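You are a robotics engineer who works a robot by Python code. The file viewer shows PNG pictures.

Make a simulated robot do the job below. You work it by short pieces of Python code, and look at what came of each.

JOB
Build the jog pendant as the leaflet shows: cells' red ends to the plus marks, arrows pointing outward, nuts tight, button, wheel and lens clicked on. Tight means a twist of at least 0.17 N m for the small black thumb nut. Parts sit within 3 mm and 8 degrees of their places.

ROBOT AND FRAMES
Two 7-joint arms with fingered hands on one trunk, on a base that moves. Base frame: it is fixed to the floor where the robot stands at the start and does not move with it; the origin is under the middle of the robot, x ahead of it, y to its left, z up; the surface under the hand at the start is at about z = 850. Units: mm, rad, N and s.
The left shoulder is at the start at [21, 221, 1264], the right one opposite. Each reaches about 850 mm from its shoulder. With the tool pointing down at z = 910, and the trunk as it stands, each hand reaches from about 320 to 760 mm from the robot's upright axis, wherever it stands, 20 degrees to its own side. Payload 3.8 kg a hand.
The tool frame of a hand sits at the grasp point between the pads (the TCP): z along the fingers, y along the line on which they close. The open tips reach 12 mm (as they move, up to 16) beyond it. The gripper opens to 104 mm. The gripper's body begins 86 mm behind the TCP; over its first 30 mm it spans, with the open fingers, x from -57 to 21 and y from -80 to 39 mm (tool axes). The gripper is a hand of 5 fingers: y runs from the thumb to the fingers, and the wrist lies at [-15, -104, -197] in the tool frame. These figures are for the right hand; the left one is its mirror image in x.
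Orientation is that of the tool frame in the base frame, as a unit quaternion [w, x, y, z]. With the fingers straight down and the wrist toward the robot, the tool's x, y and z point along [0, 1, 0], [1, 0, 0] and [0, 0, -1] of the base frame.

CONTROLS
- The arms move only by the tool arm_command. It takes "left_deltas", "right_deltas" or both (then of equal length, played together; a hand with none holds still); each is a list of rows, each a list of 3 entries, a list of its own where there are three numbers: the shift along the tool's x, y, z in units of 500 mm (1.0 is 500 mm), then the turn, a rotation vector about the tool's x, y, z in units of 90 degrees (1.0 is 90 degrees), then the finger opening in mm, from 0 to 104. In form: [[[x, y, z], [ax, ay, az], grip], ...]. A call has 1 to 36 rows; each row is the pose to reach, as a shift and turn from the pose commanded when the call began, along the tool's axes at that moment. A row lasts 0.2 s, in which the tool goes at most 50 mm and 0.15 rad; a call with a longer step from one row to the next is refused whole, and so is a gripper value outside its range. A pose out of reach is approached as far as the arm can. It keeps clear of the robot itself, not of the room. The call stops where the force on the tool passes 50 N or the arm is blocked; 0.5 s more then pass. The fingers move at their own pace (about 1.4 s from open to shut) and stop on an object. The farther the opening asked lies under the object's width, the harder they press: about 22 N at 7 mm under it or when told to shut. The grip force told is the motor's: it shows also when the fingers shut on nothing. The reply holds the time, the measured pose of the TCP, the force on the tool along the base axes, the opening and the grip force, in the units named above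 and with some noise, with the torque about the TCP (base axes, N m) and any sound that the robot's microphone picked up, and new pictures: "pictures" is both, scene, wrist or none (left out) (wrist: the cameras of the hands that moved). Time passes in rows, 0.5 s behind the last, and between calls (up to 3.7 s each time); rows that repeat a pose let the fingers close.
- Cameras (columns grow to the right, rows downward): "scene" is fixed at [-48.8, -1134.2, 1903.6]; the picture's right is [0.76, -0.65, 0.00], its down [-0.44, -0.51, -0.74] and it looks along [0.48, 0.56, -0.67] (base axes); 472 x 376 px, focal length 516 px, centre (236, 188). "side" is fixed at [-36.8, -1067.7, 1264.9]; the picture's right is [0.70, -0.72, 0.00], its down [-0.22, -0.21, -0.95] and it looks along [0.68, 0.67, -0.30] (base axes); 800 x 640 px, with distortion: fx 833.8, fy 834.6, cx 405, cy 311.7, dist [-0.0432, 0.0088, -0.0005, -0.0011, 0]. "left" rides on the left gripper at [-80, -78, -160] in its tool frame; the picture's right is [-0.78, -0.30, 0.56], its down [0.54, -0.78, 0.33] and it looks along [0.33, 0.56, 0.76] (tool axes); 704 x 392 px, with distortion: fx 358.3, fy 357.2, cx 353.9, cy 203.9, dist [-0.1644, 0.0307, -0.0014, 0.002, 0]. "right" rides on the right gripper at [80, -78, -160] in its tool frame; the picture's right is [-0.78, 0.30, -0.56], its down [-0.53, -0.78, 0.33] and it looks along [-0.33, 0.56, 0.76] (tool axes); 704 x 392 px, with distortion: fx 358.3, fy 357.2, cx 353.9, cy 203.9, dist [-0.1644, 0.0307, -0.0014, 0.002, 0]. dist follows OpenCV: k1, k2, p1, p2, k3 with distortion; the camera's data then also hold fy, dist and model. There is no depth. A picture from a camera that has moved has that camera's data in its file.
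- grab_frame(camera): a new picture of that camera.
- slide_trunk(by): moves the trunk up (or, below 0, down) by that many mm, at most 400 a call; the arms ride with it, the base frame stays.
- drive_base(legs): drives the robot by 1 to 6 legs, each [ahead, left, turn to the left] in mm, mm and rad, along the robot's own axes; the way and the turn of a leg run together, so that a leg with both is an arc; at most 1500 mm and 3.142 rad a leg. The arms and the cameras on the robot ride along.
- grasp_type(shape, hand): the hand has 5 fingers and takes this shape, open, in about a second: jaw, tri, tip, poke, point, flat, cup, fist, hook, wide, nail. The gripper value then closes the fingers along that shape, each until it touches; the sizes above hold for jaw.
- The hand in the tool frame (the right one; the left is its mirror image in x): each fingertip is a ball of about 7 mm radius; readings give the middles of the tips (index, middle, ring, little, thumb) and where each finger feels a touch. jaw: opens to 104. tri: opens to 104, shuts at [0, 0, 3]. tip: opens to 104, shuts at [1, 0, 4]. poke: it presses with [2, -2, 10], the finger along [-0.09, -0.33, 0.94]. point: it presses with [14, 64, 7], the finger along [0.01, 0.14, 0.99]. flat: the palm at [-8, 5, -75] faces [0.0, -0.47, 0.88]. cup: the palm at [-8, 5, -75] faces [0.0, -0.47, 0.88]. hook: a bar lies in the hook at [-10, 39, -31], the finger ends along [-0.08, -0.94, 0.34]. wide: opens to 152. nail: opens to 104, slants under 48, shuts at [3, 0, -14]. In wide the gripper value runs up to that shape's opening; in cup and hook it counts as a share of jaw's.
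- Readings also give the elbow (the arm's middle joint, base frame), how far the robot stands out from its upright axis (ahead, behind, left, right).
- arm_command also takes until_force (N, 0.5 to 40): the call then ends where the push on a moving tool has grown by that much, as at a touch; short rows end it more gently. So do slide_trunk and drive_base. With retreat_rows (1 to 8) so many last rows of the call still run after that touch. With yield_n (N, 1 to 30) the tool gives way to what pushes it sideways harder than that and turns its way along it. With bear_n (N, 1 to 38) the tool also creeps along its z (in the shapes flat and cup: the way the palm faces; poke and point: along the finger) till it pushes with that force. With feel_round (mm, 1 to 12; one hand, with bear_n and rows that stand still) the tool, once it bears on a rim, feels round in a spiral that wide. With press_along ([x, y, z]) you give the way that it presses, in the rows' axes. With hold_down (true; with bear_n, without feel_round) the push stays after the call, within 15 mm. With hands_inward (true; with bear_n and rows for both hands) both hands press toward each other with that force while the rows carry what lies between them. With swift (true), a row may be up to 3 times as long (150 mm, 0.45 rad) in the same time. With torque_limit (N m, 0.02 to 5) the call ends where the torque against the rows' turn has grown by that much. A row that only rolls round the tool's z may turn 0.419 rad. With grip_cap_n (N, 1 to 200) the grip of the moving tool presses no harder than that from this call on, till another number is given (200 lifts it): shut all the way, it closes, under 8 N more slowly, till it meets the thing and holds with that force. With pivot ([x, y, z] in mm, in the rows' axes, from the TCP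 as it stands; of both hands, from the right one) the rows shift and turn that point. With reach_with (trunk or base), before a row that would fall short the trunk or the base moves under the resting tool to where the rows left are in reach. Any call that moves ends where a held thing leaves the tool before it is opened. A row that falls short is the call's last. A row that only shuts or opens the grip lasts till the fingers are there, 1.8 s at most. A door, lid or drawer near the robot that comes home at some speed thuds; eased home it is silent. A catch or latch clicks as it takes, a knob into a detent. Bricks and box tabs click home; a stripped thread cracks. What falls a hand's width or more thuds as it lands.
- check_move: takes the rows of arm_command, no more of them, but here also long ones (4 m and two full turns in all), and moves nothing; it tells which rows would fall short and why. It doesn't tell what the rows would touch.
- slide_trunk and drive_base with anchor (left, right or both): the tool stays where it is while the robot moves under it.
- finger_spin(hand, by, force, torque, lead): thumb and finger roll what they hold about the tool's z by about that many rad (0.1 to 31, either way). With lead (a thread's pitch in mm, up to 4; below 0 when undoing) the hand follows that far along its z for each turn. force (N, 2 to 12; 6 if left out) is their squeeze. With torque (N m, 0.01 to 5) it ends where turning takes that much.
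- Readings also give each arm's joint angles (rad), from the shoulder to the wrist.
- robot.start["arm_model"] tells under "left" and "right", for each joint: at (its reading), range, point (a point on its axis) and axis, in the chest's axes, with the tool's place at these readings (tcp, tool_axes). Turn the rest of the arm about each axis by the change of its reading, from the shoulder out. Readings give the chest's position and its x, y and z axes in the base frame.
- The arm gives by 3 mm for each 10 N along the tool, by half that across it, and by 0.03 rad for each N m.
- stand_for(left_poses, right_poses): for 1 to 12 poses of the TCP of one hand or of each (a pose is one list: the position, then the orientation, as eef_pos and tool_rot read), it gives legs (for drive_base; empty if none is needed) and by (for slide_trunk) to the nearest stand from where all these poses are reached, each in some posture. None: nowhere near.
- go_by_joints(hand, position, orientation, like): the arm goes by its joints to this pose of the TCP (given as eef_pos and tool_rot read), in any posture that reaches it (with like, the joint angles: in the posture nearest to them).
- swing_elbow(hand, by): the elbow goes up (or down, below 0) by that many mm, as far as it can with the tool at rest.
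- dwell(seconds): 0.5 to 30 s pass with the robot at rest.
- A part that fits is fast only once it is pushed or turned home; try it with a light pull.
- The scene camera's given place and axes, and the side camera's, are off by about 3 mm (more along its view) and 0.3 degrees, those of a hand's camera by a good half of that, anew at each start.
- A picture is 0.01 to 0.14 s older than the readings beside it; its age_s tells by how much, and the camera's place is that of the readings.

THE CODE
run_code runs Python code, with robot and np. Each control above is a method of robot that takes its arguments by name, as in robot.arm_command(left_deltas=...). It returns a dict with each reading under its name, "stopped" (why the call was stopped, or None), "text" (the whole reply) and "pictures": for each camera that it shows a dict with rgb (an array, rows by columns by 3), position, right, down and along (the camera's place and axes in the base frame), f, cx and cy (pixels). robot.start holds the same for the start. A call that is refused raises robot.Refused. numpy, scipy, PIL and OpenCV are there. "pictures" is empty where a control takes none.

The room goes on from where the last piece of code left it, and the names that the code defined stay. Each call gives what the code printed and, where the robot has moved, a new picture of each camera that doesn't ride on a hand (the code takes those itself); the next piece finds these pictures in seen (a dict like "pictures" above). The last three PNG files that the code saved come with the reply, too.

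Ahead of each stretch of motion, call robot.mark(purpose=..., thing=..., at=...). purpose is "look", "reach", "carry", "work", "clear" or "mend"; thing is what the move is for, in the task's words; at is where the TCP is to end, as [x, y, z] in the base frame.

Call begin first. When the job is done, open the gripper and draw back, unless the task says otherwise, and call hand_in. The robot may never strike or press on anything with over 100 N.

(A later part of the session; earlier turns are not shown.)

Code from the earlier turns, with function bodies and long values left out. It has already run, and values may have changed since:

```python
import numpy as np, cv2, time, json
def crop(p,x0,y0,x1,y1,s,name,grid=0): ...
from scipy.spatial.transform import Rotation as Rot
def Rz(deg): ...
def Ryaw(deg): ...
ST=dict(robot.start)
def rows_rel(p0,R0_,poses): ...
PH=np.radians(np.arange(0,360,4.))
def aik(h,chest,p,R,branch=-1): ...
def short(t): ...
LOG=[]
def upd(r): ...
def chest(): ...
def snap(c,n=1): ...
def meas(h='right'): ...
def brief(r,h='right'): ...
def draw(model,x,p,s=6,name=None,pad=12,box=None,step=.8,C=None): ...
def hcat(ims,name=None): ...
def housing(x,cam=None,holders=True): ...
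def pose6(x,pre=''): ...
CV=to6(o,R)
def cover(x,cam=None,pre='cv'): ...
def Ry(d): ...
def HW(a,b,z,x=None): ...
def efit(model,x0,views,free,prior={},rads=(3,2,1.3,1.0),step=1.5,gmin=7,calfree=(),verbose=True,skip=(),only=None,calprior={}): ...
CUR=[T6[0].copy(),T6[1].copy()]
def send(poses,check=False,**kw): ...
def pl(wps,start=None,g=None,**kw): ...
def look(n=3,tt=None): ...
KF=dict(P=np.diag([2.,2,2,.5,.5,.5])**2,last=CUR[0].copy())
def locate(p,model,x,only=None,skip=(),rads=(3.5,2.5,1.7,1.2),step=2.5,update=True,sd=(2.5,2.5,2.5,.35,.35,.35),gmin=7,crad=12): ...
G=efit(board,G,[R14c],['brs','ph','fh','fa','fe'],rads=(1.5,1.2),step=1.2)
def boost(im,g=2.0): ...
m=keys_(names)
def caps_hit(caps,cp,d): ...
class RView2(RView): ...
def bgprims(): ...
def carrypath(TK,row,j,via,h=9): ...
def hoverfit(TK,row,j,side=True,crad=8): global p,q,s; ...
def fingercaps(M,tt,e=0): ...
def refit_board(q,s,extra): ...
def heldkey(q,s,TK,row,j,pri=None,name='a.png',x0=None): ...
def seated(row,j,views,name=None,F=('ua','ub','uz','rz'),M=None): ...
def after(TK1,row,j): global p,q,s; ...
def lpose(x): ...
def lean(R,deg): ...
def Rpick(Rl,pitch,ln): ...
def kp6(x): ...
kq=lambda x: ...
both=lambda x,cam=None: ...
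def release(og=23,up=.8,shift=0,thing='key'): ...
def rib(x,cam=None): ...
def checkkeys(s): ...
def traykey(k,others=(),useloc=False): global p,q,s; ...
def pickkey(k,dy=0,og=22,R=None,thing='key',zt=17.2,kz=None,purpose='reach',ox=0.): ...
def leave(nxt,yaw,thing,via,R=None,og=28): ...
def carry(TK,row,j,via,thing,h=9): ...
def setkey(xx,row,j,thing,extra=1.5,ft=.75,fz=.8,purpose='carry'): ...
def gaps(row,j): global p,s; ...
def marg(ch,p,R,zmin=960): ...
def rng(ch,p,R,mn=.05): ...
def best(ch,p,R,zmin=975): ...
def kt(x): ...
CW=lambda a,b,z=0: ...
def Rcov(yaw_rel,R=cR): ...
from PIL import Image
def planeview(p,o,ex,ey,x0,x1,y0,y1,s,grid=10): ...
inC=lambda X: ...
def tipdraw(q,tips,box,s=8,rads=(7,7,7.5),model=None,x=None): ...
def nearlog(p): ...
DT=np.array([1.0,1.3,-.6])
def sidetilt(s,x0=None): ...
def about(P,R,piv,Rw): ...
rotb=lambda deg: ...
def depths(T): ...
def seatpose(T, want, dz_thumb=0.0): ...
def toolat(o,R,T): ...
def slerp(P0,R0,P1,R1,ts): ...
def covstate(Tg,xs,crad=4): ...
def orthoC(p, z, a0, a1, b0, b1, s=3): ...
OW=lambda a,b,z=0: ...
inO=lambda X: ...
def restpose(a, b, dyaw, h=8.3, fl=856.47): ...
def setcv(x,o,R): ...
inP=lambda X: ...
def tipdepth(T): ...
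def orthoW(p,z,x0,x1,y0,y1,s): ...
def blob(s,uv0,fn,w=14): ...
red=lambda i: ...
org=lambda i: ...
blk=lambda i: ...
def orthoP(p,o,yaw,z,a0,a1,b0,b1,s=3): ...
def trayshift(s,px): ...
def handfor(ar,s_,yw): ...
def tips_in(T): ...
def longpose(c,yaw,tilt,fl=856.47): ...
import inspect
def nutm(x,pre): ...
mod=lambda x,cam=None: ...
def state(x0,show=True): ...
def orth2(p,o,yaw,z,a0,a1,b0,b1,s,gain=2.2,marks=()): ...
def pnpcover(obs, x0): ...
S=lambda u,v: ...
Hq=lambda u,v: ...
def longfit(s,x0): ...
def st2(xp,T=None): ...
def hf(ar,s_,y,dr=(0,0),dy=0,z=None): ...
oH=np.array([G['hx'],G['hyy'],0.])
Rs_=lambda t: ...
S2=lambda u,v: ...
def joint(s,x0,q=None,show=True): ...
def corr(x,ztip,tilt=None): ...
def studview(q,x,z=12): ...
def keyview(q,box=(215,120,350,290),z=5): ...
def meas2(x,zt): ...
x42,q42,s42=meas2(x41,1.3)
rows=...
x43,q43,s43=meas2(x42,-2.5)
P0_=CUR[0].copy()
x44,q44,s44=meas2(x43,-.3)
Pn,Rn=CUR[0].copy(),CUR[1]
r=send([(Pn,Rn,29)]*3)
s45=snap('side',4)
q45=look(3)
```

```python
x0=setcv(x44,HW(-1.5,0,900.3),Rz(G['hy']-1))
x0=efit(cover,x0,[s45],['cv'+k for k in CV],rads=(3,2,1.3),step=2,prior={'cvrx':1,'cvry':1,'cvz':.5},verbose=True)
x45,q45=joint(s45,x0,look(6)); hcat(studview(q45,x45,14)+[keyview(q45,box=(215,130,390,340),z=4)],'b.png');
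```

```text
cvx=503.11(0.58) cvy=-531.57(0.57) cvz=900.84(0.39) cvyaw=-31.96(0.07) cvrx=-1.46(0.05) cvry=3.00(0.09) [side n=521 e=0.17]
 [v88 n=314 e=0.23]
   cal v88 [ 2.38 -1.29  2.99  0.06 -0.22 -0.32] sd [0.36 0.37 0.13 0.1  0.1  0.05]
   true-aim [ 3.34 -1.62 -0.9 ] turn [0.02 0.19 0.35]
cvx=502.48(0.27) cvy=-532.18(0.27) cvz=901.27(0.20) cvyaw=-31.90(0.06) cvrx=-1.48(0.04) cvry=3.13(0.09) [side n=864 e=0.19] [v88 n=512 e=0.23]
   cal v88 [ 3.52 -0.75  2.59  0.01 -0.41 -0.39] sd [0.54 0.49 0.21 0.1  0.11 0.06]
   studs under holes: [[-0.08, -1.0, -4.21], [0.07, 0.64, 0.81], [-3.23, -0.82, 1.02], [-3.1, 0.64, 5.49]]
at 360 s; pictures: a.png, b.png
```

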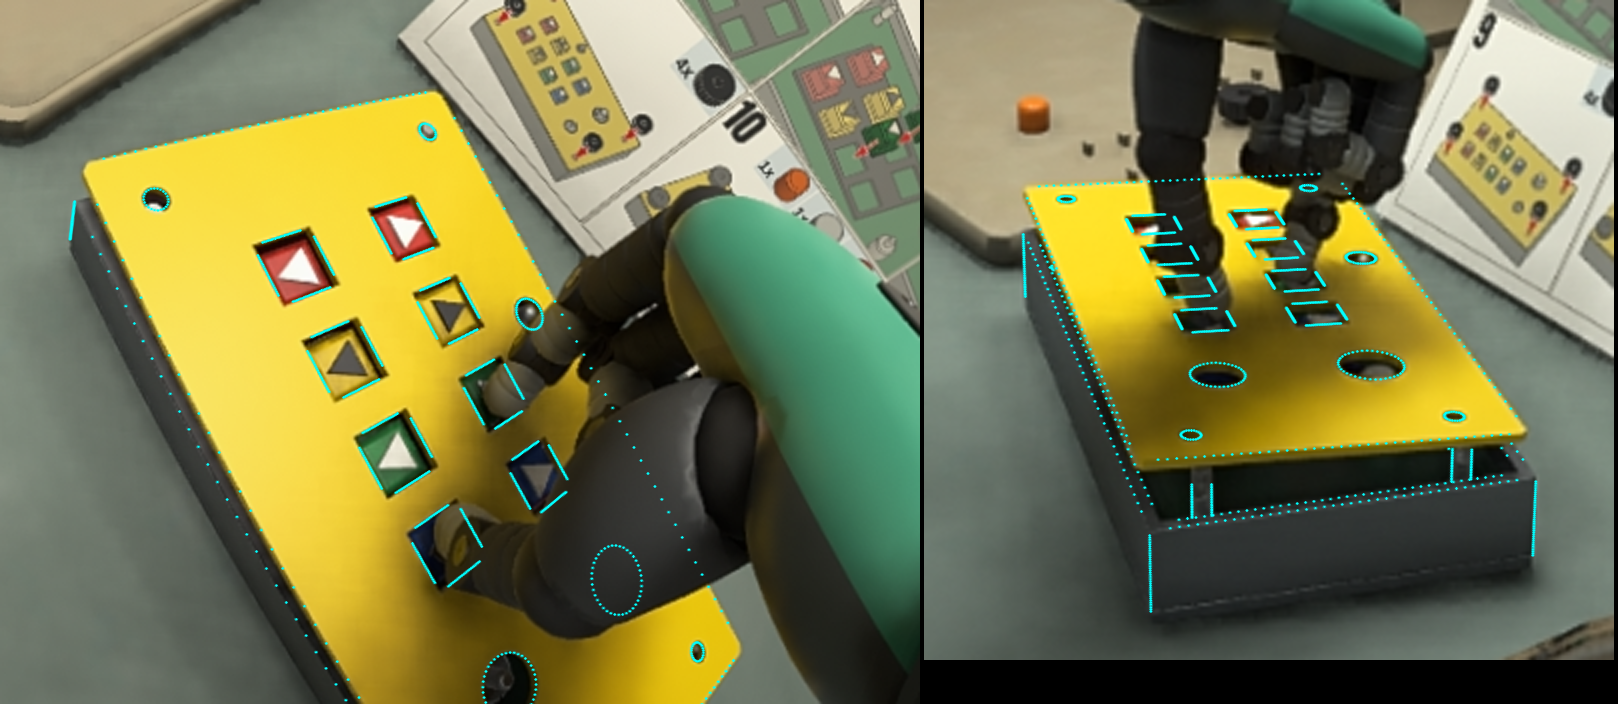

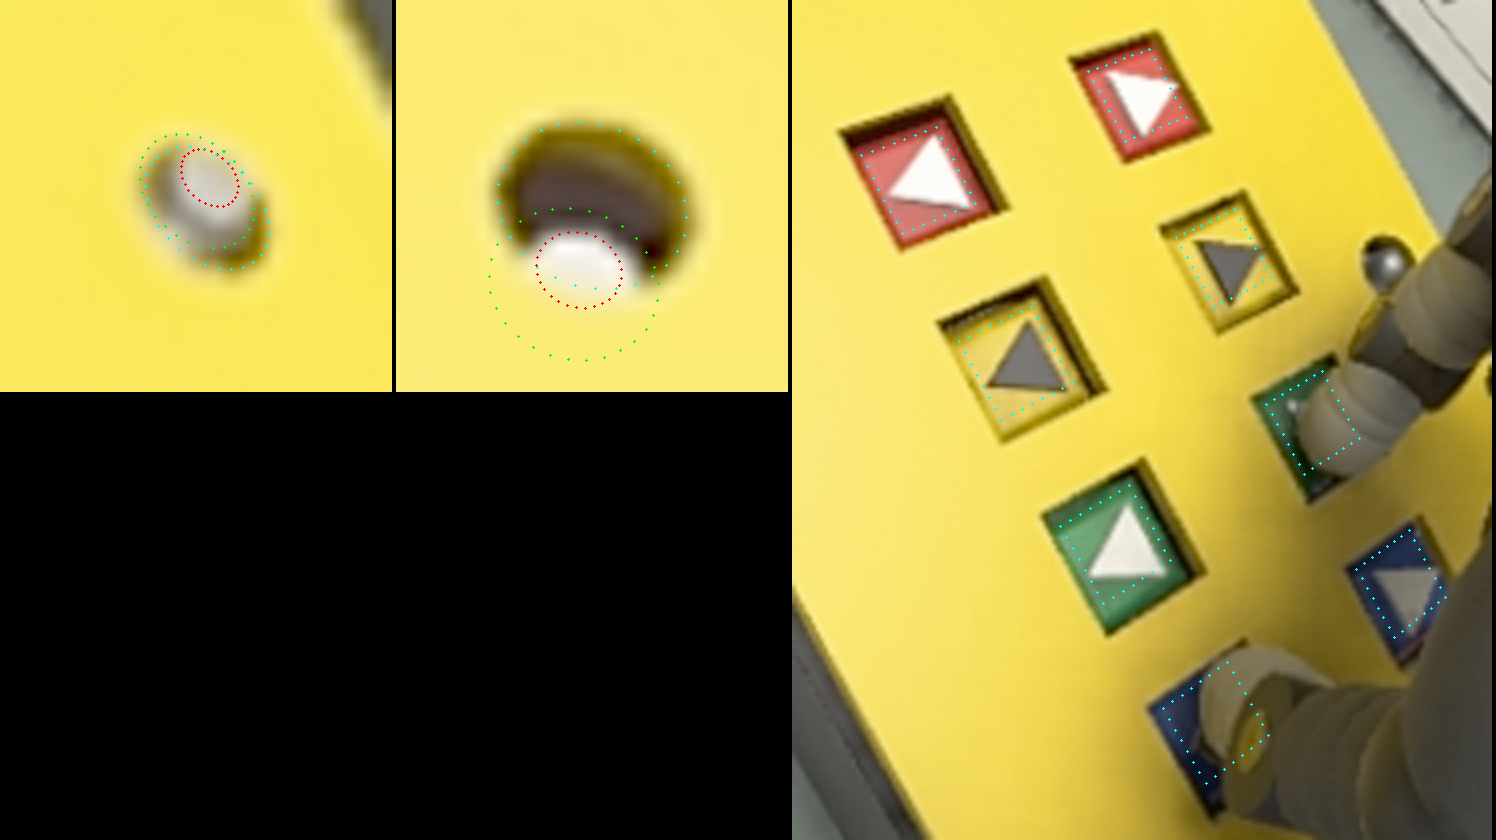

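```python
o45,R45=pose6(x45,'cv'); Tt=q45['T']; tt=np.array(ST['right_fingertips'])[[0,4]]+DT+[0,0,-.2]
print([(R45.T@(Tt[0]+Tt[1]@t-o45)).round(1) for t in tt])
P0_=CUR[0].copy(); Rn=CUR[1]; ea=Rz(G['hy'])[:,0]
robot.mark(purpose='work',thing='yellow cover',at=(P0_+5*ea).round(1).tolist())
rows=[(P0_+ea*d+[0,0,.3],Rn,29) for d in np.arange(1,8)*.72]; rows+=[rows[-1]]
r=send(rows); print(r.get('right_touch'))
s46=snap('side',4); q46=look(3)
crop(s46,290,330,520,550,4,'a.png'); Image.fromarray(boost(cv2.resize(q46['rgb'],None,fx=2,fy=2,interpolation=cv2.INTER_CUBIC),1.1)).save('b.png')
```

```text
[array([19.4, 10.1,  7.3]), array([-15.8, -14.6,   7.3])]
t 361.8 stopped: None | pos [507.6, -535.2, 909.5] F [-0.1, 0.9, 2.2] T [-0.02, 0.0, -0.02] w 30.7 gf 0.1 | q [1.698, 2.449, -1.827, 2.145, 1.326, -0.794, 0.131] elbow [88.6, -557.6, 1177.0]
   > right_touch: [[3.9, 21.9, 12.3], -, -, -, -]
   > right joints allow a turn about the tool's z of: [2.618, -3.142]
   aim [ 504.49 -535.85  911.02] cam-aim [ 2.64 -1.51 -1.22] eef-aim [ 3.11  0.65 -1.52] turn [0.19 0.19 0.28] 8 rows; tips [-0.3, 19.5, 4.0] [-1.2, -22.4, 2.4]
[[3.9, 21.9, 12.3], None, None, None, None]
at 362 s; pictures: scene, side, a.png, b.png
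```

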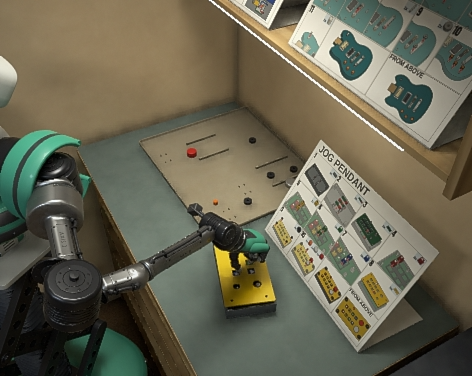

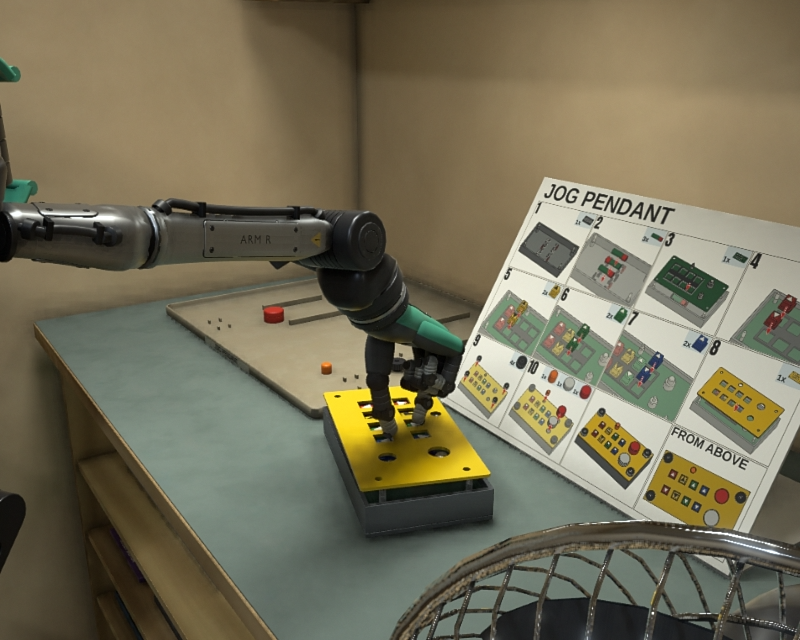

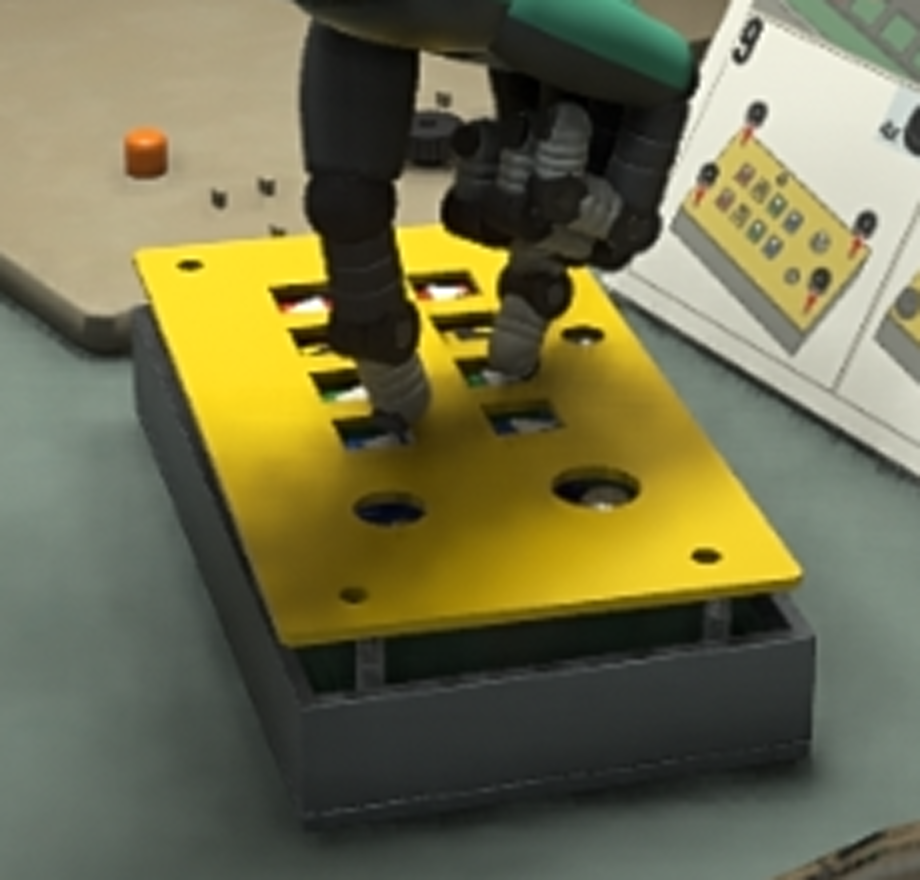

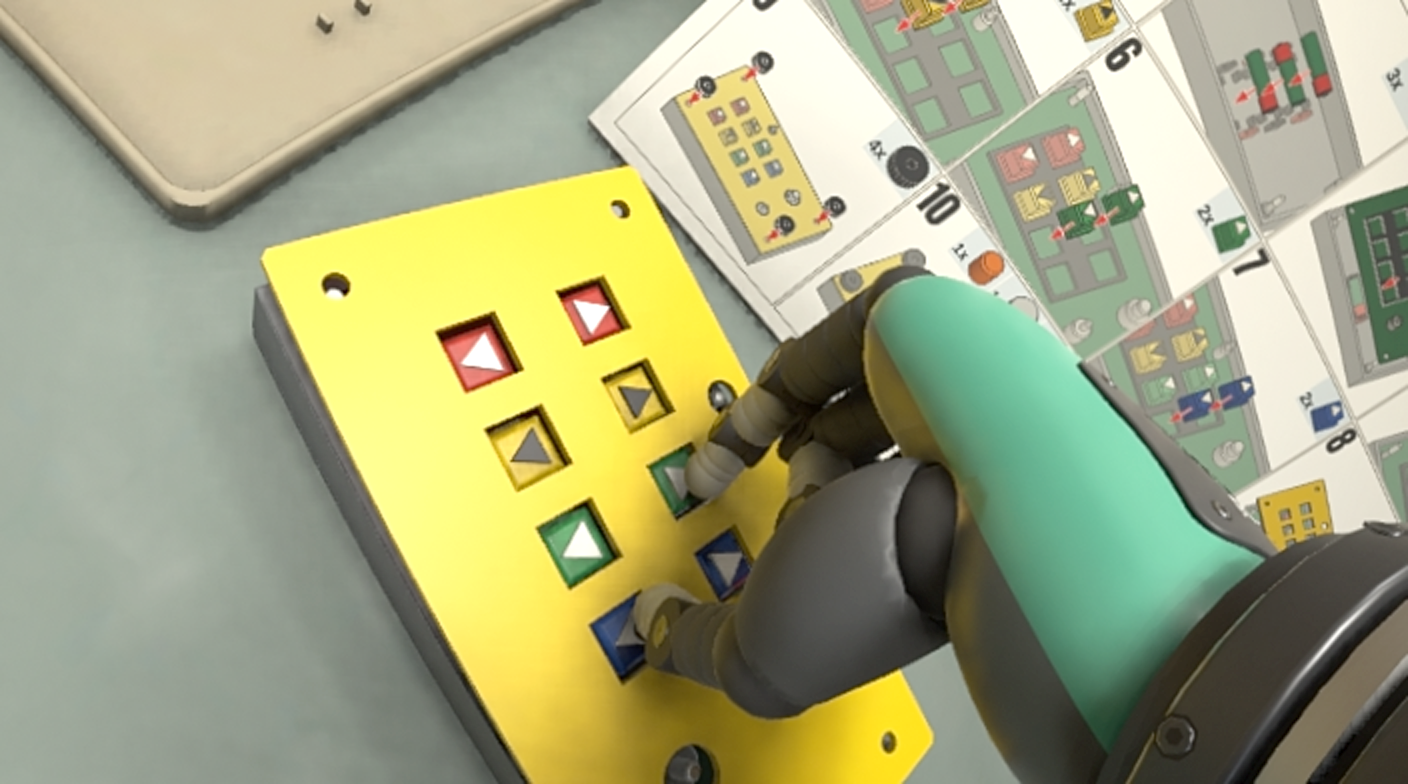

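```python
x0=setcv(x45,HW(-1.6,0,900.9),Rz(G['hy']-1))
x0=efit(cover,x0,[s46],['cv'+k for k in CV],rads=(3,2,1.3),step=2,prior={'cvrx':1,'cvry':1,'cvz':.5},verbose=False)
x46,q46=joint(s46,x0,look(6)); hcat(studview(q46,x46,14)+[keyview(q46,box=(215,130,390,340),z=4)],'b.png');
o46,R46=pose6(x46,'cv'); Tt=q46['T']; print(Tt[0],CUR[0])
```

```text
[v90 n=321 e=0.22]
   cal v90 [ 3.16 -0.14  2.74  0.05 -0.24 -0.23] sd [0.37 0.38 0.12 0.1  0.1  0.05]
   true-aim [ 2.52 -2.68 -0.66] turn [0.08 0.17 0.28]
cvx=501.90(0.29) cvy=-532.59(0.29) cvz=901.56(0.20) cvyaw=-31.92(0.05) cvrx=-0.32(0.04) cvry=0.64(0.09) [side n=825 e=0.17] [v90 n=522 e=0.21]
   cal v90 [ 3.87  0.13  2.63  0.07 -0.41 -0.32] sd [0.53 0.49 0.21 0.1  0.11 0.06]
   studs under holes: [[-0.01, -1.59, 0.0], [0.02, 0.09, 1.04], [-3.5, -1.46, 1.14], [-3.48, 0.04, 2.07]]
[ 506.85 -538.75  910.49] [ 504.49 -535.85  911.02]
at 362 s; pictures: a.png, b.png
```

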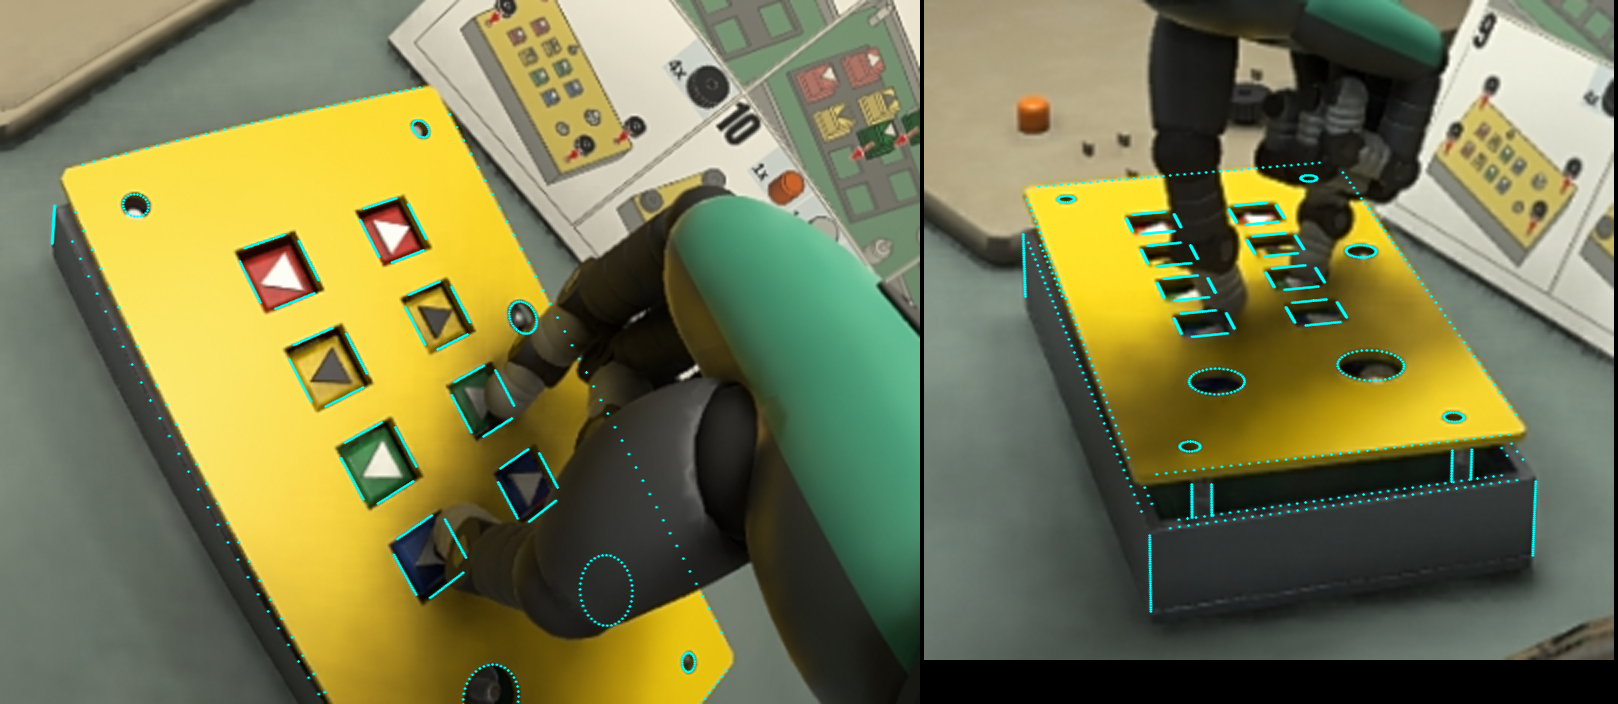

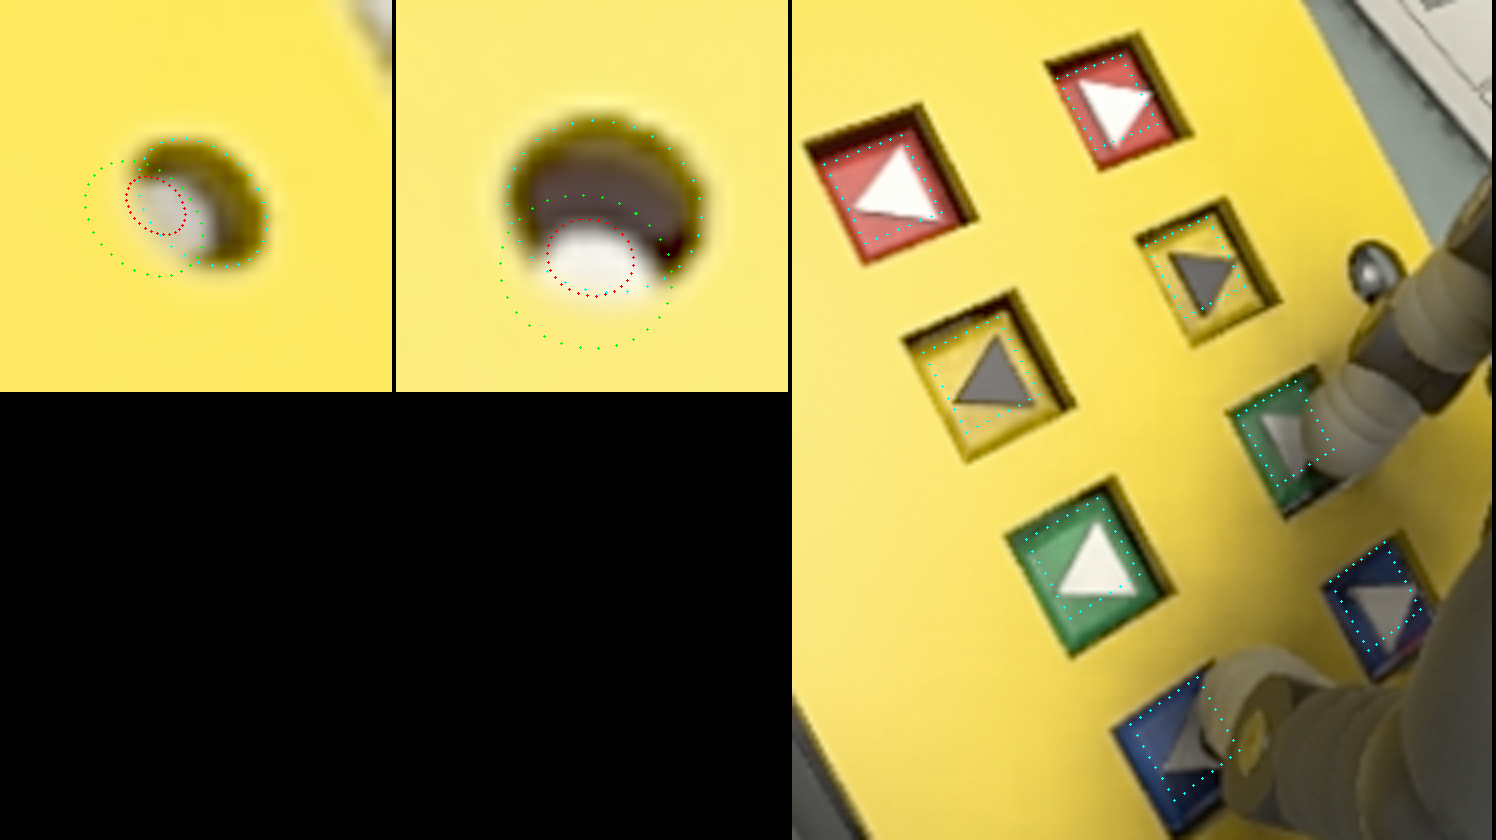

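```python
CUR[0]=Tt[0].copy(); KF['last']=CUR[0].copy(); Rn=CUR[1]; Rh=Rz(G['hy'])
bi=np.array([1.,22.3,3.0])
Pe=HW(-63.5-7.5-4.5,-90,900.3)-Rn@bi; print(Pe, Rn[:,2])
rows=pl([(CUR[0]+[0,0,11],Rn,29),(Pe+[0,0,18]-Rh@[3,0,0],Rn,29),(Pe,Rn,29)],v=18,rnd=7)
for p,R,g in rows: print((Rh.T@(p+R@bi-oH)).round(1))
```

```text
[ 370.63 -572.7   904.33] [-0.05 -0.02 -1.  ]
[ 23.5   8.6 914.9]
[ 12.   -2.5 917.6]
[ -0.2 -14.3 917.7]
[-12.4 -26.1 917.8]
[-24.5 -37.9 917.9]
[-36.7 -49.7 918. ]
[-48.9 -61.4 918.1]
[-61.1 -73.2 918.2]
[-73.3 -85.  918.2]
[-76.5 -90.  906.2]
[-75.5 -90.  900.3]
at 362 s; pictures: none, as the robot has not moved
```

```python
Pe=HW(-63.5-14.5,-90,900.3)-Rn@bi
rows=pl([(CUR[0]+[0,0,11],Rn,29),(Pe+[0,0,18]-Rh@[3,0,0],Rn,29),(Pe,Rn,29)],v=16,rnd=7)
robot.mark(purpose='reach',thing='yellow cover',at=Pe.round(1).tolist())
r=send(rows,check=True); print(r.get('right_touch'))
s47=snap('side',4); x47=efit(cover,x46,[s47],['cv'+k for k in CV],rads=(2,1.3),step=2,prior={'cvz':.1},verbose=True)
m=lambda x,cam=None:cover(x,cam)+housing(x,holders=False)
q47=locate(look(4),m,x47,update=False,crad=6); Tt=q47['T']
tt=np.array(ST['right_fingertips'])[[0,4]]+DT+[0,0,-.2]; print([(Rh.T@(Tt[0]+Tt[1]@t-oH)).round(1) for t in tt])
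hcat([draw(m,x47,q47,2,box=(200,0,560,330)),crop(s47,290,380,520,550,4,'t_.jpg')],'a.png');
```

```text
12 rows: right hand would fall short: row 6, 7, 8, 9, 10, 11, 12 (row 6: joint 2 at its end (1 is at the shoulder); short by 14.0 mm and 0.0 rad; another posture of the arm reaches the last pose; with reach_with the robot looks for a place from which the rows are in reach)
Traceback (most recent call last):
  File "code256", line 4, in <module>
    r=send(rows,check=True); print(r.get('right_touch'))
  File "code39", line 17, in send
    if not c['text'].startswith('every row'): print(len(rows),'rows:',short(c['text'])); raise RuntimeError('not in reach')
                                                                                         ^^^^^^^^^^^^^^^^^^^^^^^^^^^^^^^^^^
RuntimeError: not in reach
at 362 s; pictures: scene, side
```

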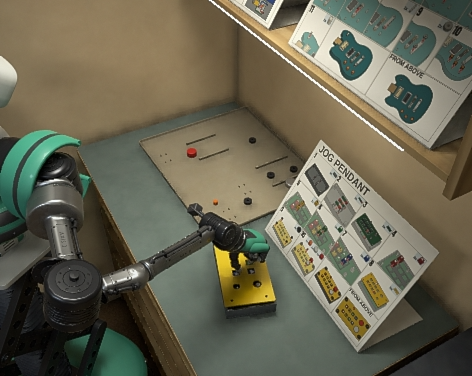

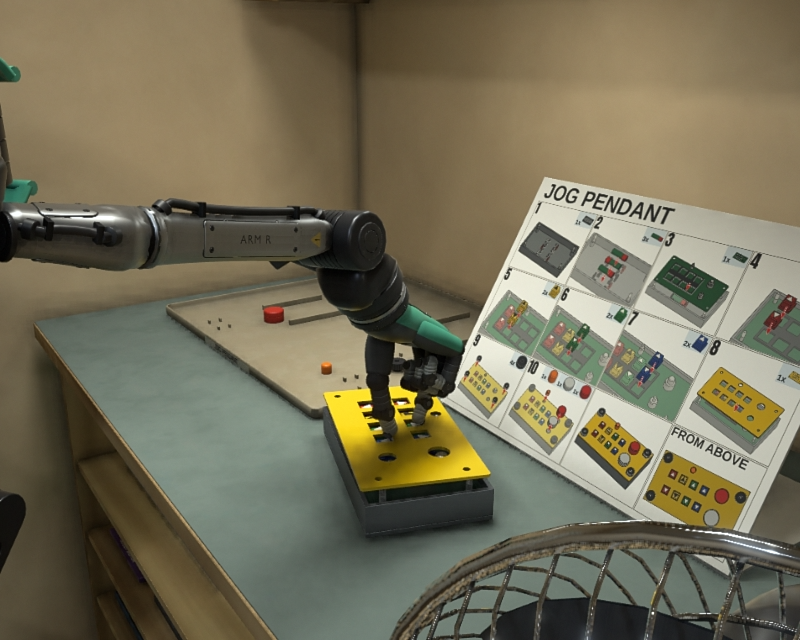

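```python
print([ (j['range']) for j in robot.start['arm_model']['right']['joints']] if 'joints' in robot.start['arm_model']['right'] else robot.start['arm_model']['right'])
print({k:ST[k] for k in ST if k.startswith(('robot','chest','trunk','stands'))})
for yw_,b_ in[(-31,-90),(-45,-90),(-31,-70),(-45,-70),(-15,-60),(-31,-50)]:
    R_=Ryaw(yw_); P_=HW(-78,b_,900.3)-R_@bi
    rows=pl([(CUR[0]+[0,0,11],Rn,29),(P_+[0,0,18]-Rh@[3,0,0],R_,29),(P_,R_,29)],v=16,rnd=7)
    print(yw_,b_,short(robot.check_move(right_deltas=rows_rel(CUR[0],CUR[1],rows))['text'])[:150])
```

```text
{'at': [0.58486, 2.08148, -0.54542, 2.34433, 1.5317, -0.76201, 0.66933], 'range': [[-1.15192, 2.96706], [-0.40143, 2.56563], [-2.56563, 2.56563], [0.03491, 2.51327], [-2.86234, 2.86234], [-2.00713, 2.00713], [-3.00197, 3.00197]], 'point': [[39.8, -152.0, 0.3], [39.8, -221.0, 0.3], [16.1, -297.4, 36.0], [-10.5, -483.2, 122.1], [95.7, -462.0, 109.9], [291.4, -366.5, 61.5], [326.2, -366.5, 18.9]], 'axis': [[0.0, -1.0, 0.0001], [-0.8337, -0.0001, -0.5522], [-0.2699, -0.8724, 0.4075], [0.0207, 0.4179, 0.9083], [0.8773, 0.4282, -0.217], [0.48, -0.7844, 0.3929], [0.6333, -0.0001, -0.7739]], 'slides': [False, False, False, False, False, False, False], 'tcp': [403.6, -351.5, -131.4], 'tool_axes': [[0.0003, 1.0, 0.0], [0.9992, -0.0003, 0.04], [0.04, 0.0, -0.9992]]}
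{'trunk travel left (down, up)': [-267.0, 189.0], 'robot x, y, heading': [78.7, -92.9, 0.403], 'stands out': [290.0, 370.0, 351.0, 640.0], 'chest position': [74.5, -95.8, 1195.3], 'chest axes': [[0.9163, 0.3887, -0.0959], [-0.3905, 0.9206, -0.0001], [0.0883, 0.0376, 0.9954]]}
-31 -90 right hand would fall short: row 5, 6, 7, 8, 9, 10, 11, 12 (row 5: joint 2 at its end (1 is at the shoulder); short by 5.0 mm and 0.017 rad; another p
-45 -90 right hand would fall short: row 5, 6, 7, 8, 9, 10, 11, 12 (row 5: joint 2 at its end (1 is at the shoulder); short by 4.0 mm and 0.017 rad; the last 
-31 -70 right hand would fall short: row 5, 6, 7, 8, 9, 10, 11 (row 5: joint 2 at its end (1 is at the shoulder); short by 7.0 mm and 0.035 rad; another postu
-45 -70 right hand would fall short: row 6, 7, 8, 9, 10, 11 (row 6: joint 2 at its end (1 is at the shoulder); short by 17.0 mm and 0.105 rad; the last pose i
-15 -60 right hand would fall short: row 5, 6, 7, 8, 9, 10, 11 (row 5: joint 2 at its end (1 is at the shoulder); short by 5.0 mm and 0.017 rad; another postu
-31 -50 right hand would fall short: row 5, 6, 7, 8, 9, 10, 11 (row 5: joint 2 at its end (1 is at the shoulder); short by 4.0 mm and 0.017 rad; the last pose
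at 362 s; pictures: scene, side
```

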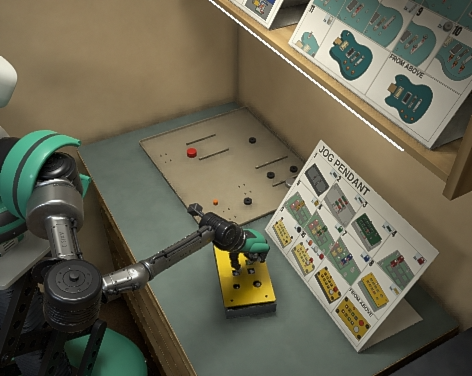

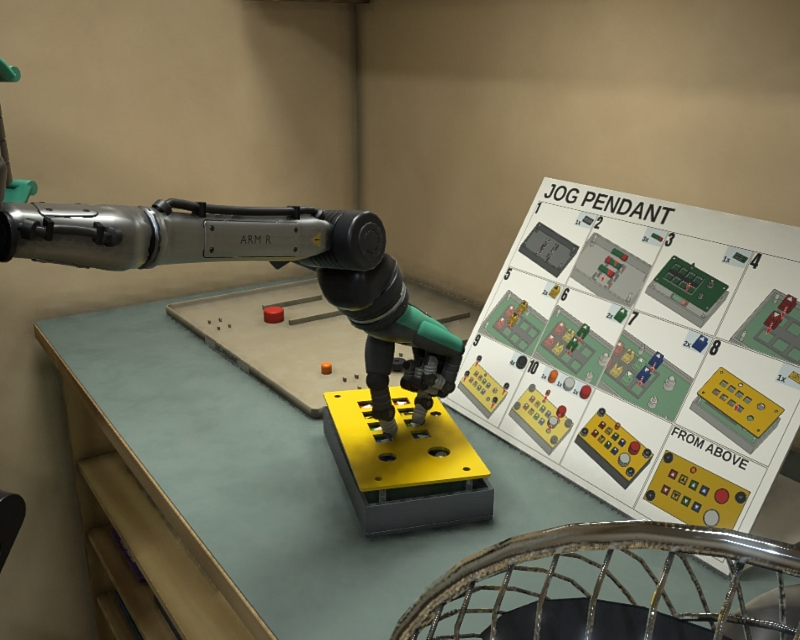

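```python
last=None
for L in LOG:
    b=L.get('robot x, y, heading')
    if b and (last is None or abs(b[2]-last[2])>.02 or abs(b[0]-last[0])>5): print(L['time_s'],b,L['chest position'][2],L['left_eef_pos']); last=b
c0,Rc0=chest(); B=np.array([78.7,-92.9,0])
def chat(dh,dz=0,dxy=(0,0)): return B+Rz(dh)@(c0-B)+[dxy[0],dxy[1],dz],Rz(dh)@Rc0
T_={'nudge':HW(-95,-103,904),'sFR':HW(46,96,900),'sFL':HW(-46,96,900),'sNR':HW(41,-96,900),'sNL':HW(-41,-96,900),'lensP':HW(47,28,900),'whlP':HW(-24,-57,900),'btnP':HW(26,-57,900),
'n1':(650,-313,868),'n2':(782,-275,868),'n3':(856,-302,868),'n4':(861,-120,868),'lens':(578,-252,868),'wheel':(802,-342,868),'btn':(670,-26,870),'rib':(830,-240,868)}
for dh in(-10,-20,-30,-40):
    ch=chat(dh); print('heading',23.1+dh)
    for k,p in T_.items():
        v=[best(ch,p,y,zmin=1050) for y in(-40,-20,0,20,40,60)]; print('  %-6s'%k,' '.join('%5.2f'%a for a in v))
```

```text
3.1 [-4.0, 1.2, 0.007] 1265.3 [320.7, 64.6, 886.5]
8.2 [76.3, -93.3, 0.089] 1265.6 [257.3, 119.0, 759.3]
58.2 [76.5, -94.2, 0.461] 1205.5 [167.3, 171.0, 698.2]
83.2 [77.3, -94.2, 0.097] 1062.9 [257.4, 121.5, 563.1]
229.0 [78.7, -92.9, 0.403] 1196.0 [182.0, 165.4, 694.3]
heading 13.100000000000001
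  nudge   0.04  0.12  0.15  0.17  0.20  0.31
  sFR     0.46  0.46  0.52  0.64  0.79  0.83
  sFL     0.13  0.12  0.18  0.28  0.41  0.55
  sNR     0.44  0.40  0.42  0.48  0.56  0.59
  sNL     0.20  0.19  0.21  0.25  0.34  0.43
  lensP   0.43  0.46  0.54  0.64  0.71  0.65
  whlP    0.21  0.27  0.28  0.33  0.41  0.50
  btnP    0.39  0.42  0.42  0.47  0.55  0.63
  n1      0.61  0.59  0.59  0.65  0.77  0.93
  n2      0.76  0.88  0.90  0.83  0.66  0.36
  n3      0.00  0.29  0.31  0.10 -1.00 -1.00
  n4     -1.00 -1.00 -1.00 -1.00 -1.00 -1.00
  lens    0.43  0.35  0.32  0.36  0.44  0.57
  wheel   0.67  0.77  0.76  0.64  0.40 -1.00
  btn     0.54  0.66  0.79  0.95  1.01  0.99
  rib     0.30  0.51  0.55  0.47  0.19 -1.00
heading 3.1000000000000014
  nudge   0.08  0.15  0.26  0.32  0.41  0.51
  sFR     0.59  0.58  0.63  0.75  0.91  0.87
  sFL     0.25  0.23  0.28  0.37  0.51  0.66
  sNR     0.55  0.62  0.68  0.74  0.73  0.69
  sNL     0.25  0.32  0.43  0.49  0.58  0.64
  lensP   0.54  0.56  0.64  0.77  0.94  0.82
  whlP    0.28  0.33  0.43  0.56  0.67  0.65
  btnP    0.47  0.51  0.62  0.73  0.73  0.73
  n1      0.64  0.75  0.74  0.81  0.93  1.02
  n2      0.46  0.62  0.65  0.56  0.32 -1.00
  n3     -1.00 -1.00 -1.00 -1.00 -1.00 -1.00
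  n4     -1.00 -1.00 -1.00 -1.00 -1.00 -1.00
  lens    0.52  0.49  0.46  0.50  0.59  0.72
  wheel   0.32  0.48  0.47  0.31 -1.00 -1.00
  btn     0.31  0.47  0.60  0.69  0.73  0.71
  rib    -1.00 -0.12  0.08 -1.00 -1.00 -1.00
heading -6.899999999999999
  nudge   0.15  0.21  0.32  0.45  0.60  0.67
  sFR     0.74  0.73  0.78  0.90  1.06  0.84
  sFL     0.39  0.37  0.40  0.50  0.63  0.79
  sNR     0.66  0.72  0.83  1.00  0.86  0.68
  sNL     0.34  0.39  0.50  0.64  0.77  0.75
  lensP   0.68  0.69  0.77  0.90  1.01  0.80
  whlP    0.38  0.42  0.52  0.65  0.82  0.79
  btnP    0.58  0.62  0.72  0.87  0.93  0.73
  n1      0.69  0.85  0.92  0.99  1.00  0.79
  n2     -1.00  0.21  0.27  0.09 -1.00 -1.00
  n3     -1.00 -1.00 -1.00 -1.00 -1.00 -1.00
  n4     -1.00 -1.00 -1.00 -1.00 -1.00 -1.00
  lens    0.57  0.65  0.62  0.65  0.75  0.89
  wheel  -1.00 -1.00 -1.00 -1.00 -1.00 -1.00
  btn    -0.07  0.18  0.33  0.42  0.44  0.39
  rib    -1.00 -1.00 -1.00 -1.00 -1.00 -1.00
heading -16.9
  nudge   0.26  0.31  0.41  0.55  0.70  0.77
  sFR     0.81  0.90  0.96  1.04  0.85  0.58
  sFL     0.54  0.51  0.55  0.65  0.79  0.95
  sNR     0.80  0.85  0.97  0.98  0.75  0.46
  sNL     0.46  0.51  0.61  0.75  0.92  0.74
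  lensP   0.84  0.85  0.93  1.05  0.85  0.58
  whlP    0.51  0.55  0.64  0.78  0.95  0.78
  btnP    0.72  0.76  0.86  1.02  0.90  0.66
  n1      0.68  0.80  0.88  0.90  0.76  0.49
  n2     -1.00 -1.00 -1.00 -1.00 -1.00 -1.00
  n3     -1.00 -1.00 -1.00 -1.00 -1.00 -1.00
  n4     -1.00 -1.00 -1.00 -1.00 -1.00 -1.00
  lens    0.62  0.75  0.78  0.82  0.93  0.94
  wheel  -1.00 -1.00 -1.00 -1.00 -1.00 -1.00
  btn    -1.00 -0.19  0.03  0.12  0.11 -1.00
  rib    -1.00 -1.00 -1.00 -1.00 -1.00 -1.00
at 362 s; pictures: none, as the robot has not moved
```

```python
seen_={}
for L in LOG:
    if 'chest position' in L:
        b=L['robot x, y, heading']; Rb=Rz(np.degrees(b[2])); cp=Rb.T@(np.array(L['chest position'])-[b[0],b[1],0]); ax=Rb.T@np.array(L['chest axes']).T
        seen_[int(round(cp[2]/15))]=(cp.round(1),round(np.degrees(np.arcsin(-ax[2,0])),1))
for k in sorted(seen_): print(seen_[k])
zs=np.array([seen_[k][0][2] for k in sorted(seen_)]); xs=np.array([seen_[k][0][0] for k in sorted(seen_)]); ts=np.array([seen_[k][1] for k in sorted(seen_)])
def chat2(h,z,dxy=(0,0)): return B+[dxy[0],dxy[1],0]+Rz(h)@[np.interp(z,zs,xs),0,z],Rz(h)@Ry(np.interp(z,zs,ts))
for h,z in[(23,1195),(18,1195),(13,1130),(13,1065),(18,1130),(18,1065),(8,1065)]:
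    ch=chat2(h,z); print('heading',h,'z',z,' '.join('%s %.2f'%(k,max(best(ch,p,y,zmin=1000) for y in(-10,10,30))) for k,p in T_.items()))
```

```text
(array([  44.6,   -1.6, 1062.9]), np.float64(14.8))
(array([  18.8,   -1.8, 1129.9]), np.float64(9.6))
(array([  18.6,   -2.7, 1134.3]), np.float64(9.4))
(array([  -5. ,   -1. , 1195.3]), np.float64(5.5))
(array([ -18. ,   -2.9, 1265.6]), np.float64(2.3))
heading 23 z 1195 nudge 0.39 sFR 0.64 sFL 0.28 sNR 0.53 sNL 0.42 lensP 0.59 whlP 0.45 btnP 0.50 n1 0.58 n2 1.05 n3 0.65 n4 0.43 lens 0.28 wheel 0.98 btn 0.80 rib 0.82
heading 18 z 1195 nudge 0.41 sFR 0.67 sFL 0.31 sNR 0.59 sNL 0.46 lensP 0.65 whlP 0.50 btnP 0.57 n1 0.64 n2 1.01 n3 0.51 n4 0.20 lens 0.33 wheel 0.88 btn 0.89 rib 0.69
heading 13 z 1130 nudge 0.24 sFR 0.60 sFL 0.24 sNR 0.47 sNL 0.29 lensP 0.56 whlP 0.33 btnP 0.48 n1 0.55 n2 1.04 n3 0.64 n4 0.39 lens 0.24 wheel 0.99 btn 0.81 rib 0.81
heading 13 z 1065 nudge 0.03 sFR 0.54 sFL 0.19 sNR 0.34 sNL 0.06 lensP 0.47 whlP 0.14 btnP 0.31 n1 0.45 n2 1.01 n3 0.83 n4 0.64 lens 0.14 wheel 1.00 btn 0.70 rib 0.96
heading 18 z 1130 nudge 0.21 sFR 0.55 sFL 0.21 sNR 0.38 sNL 0.24 lensP 0.43 whlP 0.27 btnP 0.39 n1 0.49 n2 1.06 n3 0.77 n4 0.57 lens 0.18 wheel 1.02 btn 0.73 rib 0.92
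heading 18 z 1065 nudge 0.03 sFR 0.45 sFL 0.18 sNR 0.22 sNL 0.09 lensP 0.33 whlP 0.04 btnP 0.19 n1 0.39 n2 0.93 n3 0.89 n4 0.78 lens 0.08 wheel 1.02 btn 0.61 rib 0.95
heading 8 z 1065 nudge 0.05 sFR 0.57 sFL 0.22 sNR 0.46 sNL 0.19 lensP 0.61 whlP 0.28 btnP 0.44 n1 0.51 n2 1.03 n3 0.71 n4 0.47 lens 0.20 wheel 0.99 btn 0.78 rib 0.86
at 362 s; pictures: none, as the robot has not moved
```

```python
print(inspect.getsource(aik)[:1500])
ch=chest()
for k,y in[('nudge',3),('sNL',20),('sNL',40),('sFL',20),('sFL',45),('sNR',20),('sFR',20),('n1',10),('n2',10),('n3',5),('n4',5),('lens',20),('rib',0)]:
    o,el=aik('right',ch,np.array(T_[k],float),Ryaw(y),-1); m=np.maximum(o[0][1],o[1][1])
    print(k,y,' '.join('%d:%.2f'%(el[i,2],m[i]) for i in range(0,len(PH),max(1,len(PH)//36)) if np.degrees(PH[i])<150 and m[i]>0))
o,el=aik('right',ch,CUR[0],CUR[1],-1); m=np.maximum(o[0][1],o[1][1]); print('now',' '.join('%d:%.2f'%(el[i,2],m[i]) for i in range(0,len(PH),max(1,len(PH)//36)) if np.degrees(PH[i])<150 and m[i]>0))
```

```text
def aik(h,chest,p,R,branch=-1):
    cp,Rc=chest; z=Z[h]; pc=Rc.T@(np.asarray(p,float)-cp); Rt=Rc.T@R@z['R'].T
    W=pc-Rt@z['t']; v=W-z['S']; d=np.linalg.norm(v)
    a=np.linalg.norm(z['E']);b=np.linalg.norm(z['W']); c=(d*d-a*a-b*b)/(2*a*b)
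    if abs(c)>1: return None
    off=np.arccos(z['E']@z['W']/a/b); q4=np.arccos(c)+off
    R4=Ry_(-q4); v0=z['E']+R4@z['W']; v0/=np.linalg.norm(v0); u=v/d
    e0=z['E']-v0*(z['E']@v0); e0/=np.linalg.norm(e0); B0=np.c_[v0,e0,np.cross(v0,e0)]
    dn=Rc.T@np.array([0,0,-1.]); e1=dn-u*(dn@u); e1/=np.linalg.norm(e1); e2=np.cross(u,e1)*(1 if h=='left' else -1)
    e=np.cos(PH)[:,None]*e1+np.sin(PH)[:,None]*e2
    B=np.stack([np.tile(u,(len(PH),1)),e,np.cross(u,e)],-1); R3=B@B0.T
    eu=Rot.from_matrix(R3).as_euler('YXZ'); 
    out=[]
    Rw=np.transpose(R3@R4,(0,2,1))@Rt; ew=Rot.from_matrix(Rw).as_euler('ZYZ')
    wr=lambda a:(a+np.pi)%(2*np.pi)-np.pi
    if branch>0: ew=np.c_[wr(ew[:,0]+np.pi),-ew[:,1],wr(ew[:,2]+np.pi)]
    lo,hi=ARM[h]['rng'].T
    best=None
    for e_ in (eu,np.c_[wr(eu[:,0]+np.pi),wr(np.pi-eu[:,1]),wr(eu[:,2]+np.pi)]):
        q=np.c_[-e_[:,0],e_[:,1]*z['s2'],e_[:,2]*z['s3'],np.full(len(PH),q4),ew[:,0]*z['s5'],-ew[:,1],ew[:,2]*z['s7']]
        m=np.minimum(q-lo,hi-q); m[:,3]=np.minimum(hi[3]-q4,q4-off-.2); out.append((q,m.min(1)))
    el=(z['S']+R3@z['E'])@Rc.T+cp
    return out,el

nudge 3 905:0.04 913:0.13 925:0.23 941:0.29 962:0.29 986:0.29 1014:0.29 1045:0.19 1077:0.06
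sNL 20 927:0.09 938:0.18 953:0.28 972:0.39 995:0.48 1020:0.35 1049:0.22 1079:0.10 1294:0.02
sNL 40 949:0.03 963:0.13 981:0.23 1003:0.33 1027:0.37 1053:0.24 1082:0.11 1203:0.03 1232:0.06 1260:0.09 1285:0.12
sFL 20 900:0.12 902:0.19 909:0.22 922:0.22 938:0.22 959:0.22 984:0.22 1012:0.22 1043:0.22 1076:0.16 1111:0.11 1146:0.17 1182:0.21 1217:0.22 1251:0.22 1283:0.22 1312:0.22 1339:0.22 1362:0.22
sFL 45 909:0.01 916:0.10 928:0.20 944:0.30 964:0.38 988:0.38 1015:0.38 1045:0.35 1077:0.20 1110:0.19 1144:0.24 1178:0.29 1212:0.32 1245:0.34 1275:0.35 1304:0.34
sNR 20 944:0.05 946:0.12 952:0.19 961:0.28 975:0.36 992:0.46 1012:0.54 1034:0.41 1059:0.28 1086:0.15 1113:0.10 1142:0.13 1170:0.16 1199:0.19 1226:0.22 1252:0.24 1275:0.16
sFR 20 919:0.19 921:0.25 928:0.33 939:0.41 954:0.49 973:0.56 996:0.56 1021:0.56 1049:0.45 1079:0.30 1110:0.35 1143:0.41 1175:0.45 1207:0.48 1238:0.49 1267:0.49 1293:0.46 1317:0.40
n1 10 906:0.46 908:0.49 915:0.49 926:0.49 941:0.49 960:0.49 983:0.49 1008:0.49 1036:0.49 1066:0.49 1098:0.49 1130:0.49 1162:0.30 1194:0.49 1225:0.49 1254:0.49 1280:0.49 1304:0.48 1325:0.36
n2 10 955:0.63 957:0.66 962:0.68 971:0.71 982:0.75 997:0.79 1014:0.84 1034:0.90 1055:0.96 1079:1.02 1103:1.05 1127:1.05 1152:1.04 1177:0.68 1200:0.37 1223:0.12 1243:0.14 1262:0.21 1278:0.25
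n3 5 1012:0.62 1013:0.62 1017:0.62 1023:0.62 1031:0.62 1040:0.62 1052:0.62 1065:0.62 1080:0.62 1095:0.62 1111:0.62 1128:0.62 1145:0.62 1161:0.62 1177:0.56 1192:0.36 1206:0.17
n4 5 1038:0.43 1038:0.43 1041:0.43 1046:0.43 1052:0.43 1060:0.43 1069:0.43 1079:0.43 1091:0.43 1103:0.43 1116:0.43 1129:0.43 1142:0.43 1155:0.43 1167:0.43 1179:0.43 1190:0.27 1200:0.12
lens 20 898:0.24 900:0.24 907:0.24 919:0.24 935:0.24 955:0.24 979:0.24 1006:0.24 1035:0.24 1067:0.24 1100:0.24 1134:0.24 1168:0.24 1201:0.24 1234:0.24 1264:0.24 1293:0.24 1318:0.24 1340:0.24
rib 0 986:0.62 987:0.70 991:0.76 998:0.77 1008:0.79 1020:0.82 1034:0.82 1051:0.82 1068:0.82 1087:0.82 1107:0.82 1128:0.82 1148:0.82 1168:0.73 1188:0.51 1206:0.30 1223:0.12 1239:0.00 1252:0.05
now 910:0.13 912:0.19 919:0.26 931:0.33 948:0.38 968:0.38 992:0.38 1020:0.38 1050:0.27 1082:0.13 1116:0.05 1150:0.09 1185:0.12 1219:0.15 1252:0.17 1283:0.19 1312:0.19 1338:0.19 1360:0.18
at 362 s; pictures: none, as the robot has not moved
```

```python
robot.mark(purpose='reach',thing='yellow cover',at=Pe.round(1).tolist())
r=send(pl([(CUR[0]+[0,0,15],Rn,29)],v=8))
r=upd(robot.swing_elbow(hand='right',by=-165)); brief(r); p,R=meas(); print(p-CUR[0],np.degrees(Rot.from_matrix(R@CUR[1].T).as_rotvec()))
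rows=pl([(Pe+[0,0,20]-Rh@[3,0,0],Rn,29),(Pe,Rn,29)],v=18,rnd=7)
print(short(robot.check_move(right_deltas=rows_rel(CUR[0],CUR[1],rows))['text']))
```

```text
t 363.0 stopped: None | pos [505.7, -536.0, 925.2] F [-0.2, 0.3, 0.8] T [0.02, 0.03, -0.01] w 27.9 gf 0.0 | q [1.686, 2.456, -1.777, 2.154, 1.363, -0.827, 0.122] elbow [86.7, -556.2, 1179.8]
   > right joints allow a turn about the tool's z of: [2.618, -3.142]
   aim [ 506.85 -538.75  925.49] cam-aim [ 1.47  2.8  -1.9 ] eef-aim [-1.15  2.75 -0.29] turn [0.3  0.23 0.3 ] 4 rows; tips [0.2, 20.0, 4.0] [-0.5, -23.1, 2.6]
t 364.1 stopped: None | pos [505.7, -535.6, 925.1] F [0.6, 0.8, 0.5] T [-0.02, 0.0, 0.0] w 27.9 gf 0.0 | q [2.159, 2.562, -1.904, 2.152, 1.183, -1.159, 0.0] elbow [87.5, -531.0, 1076.7]
   > right hand out of reach, approached as far as the arm can: row 1
[ 1.46  3.19 -2.05] [0.36 0.2  0.29]
right hand would fall short: row 5, 6, 7, 8, 9, 10, 11 (row 5: joint 2 at its end (1 is at the shoulder); short by 15.0 mm and 0.0 rad; another posture of the arm reaches the last pose; with reach_with the robot looks for a place from which the rows are in reach)
at 364 s; pictures: scene, side
```

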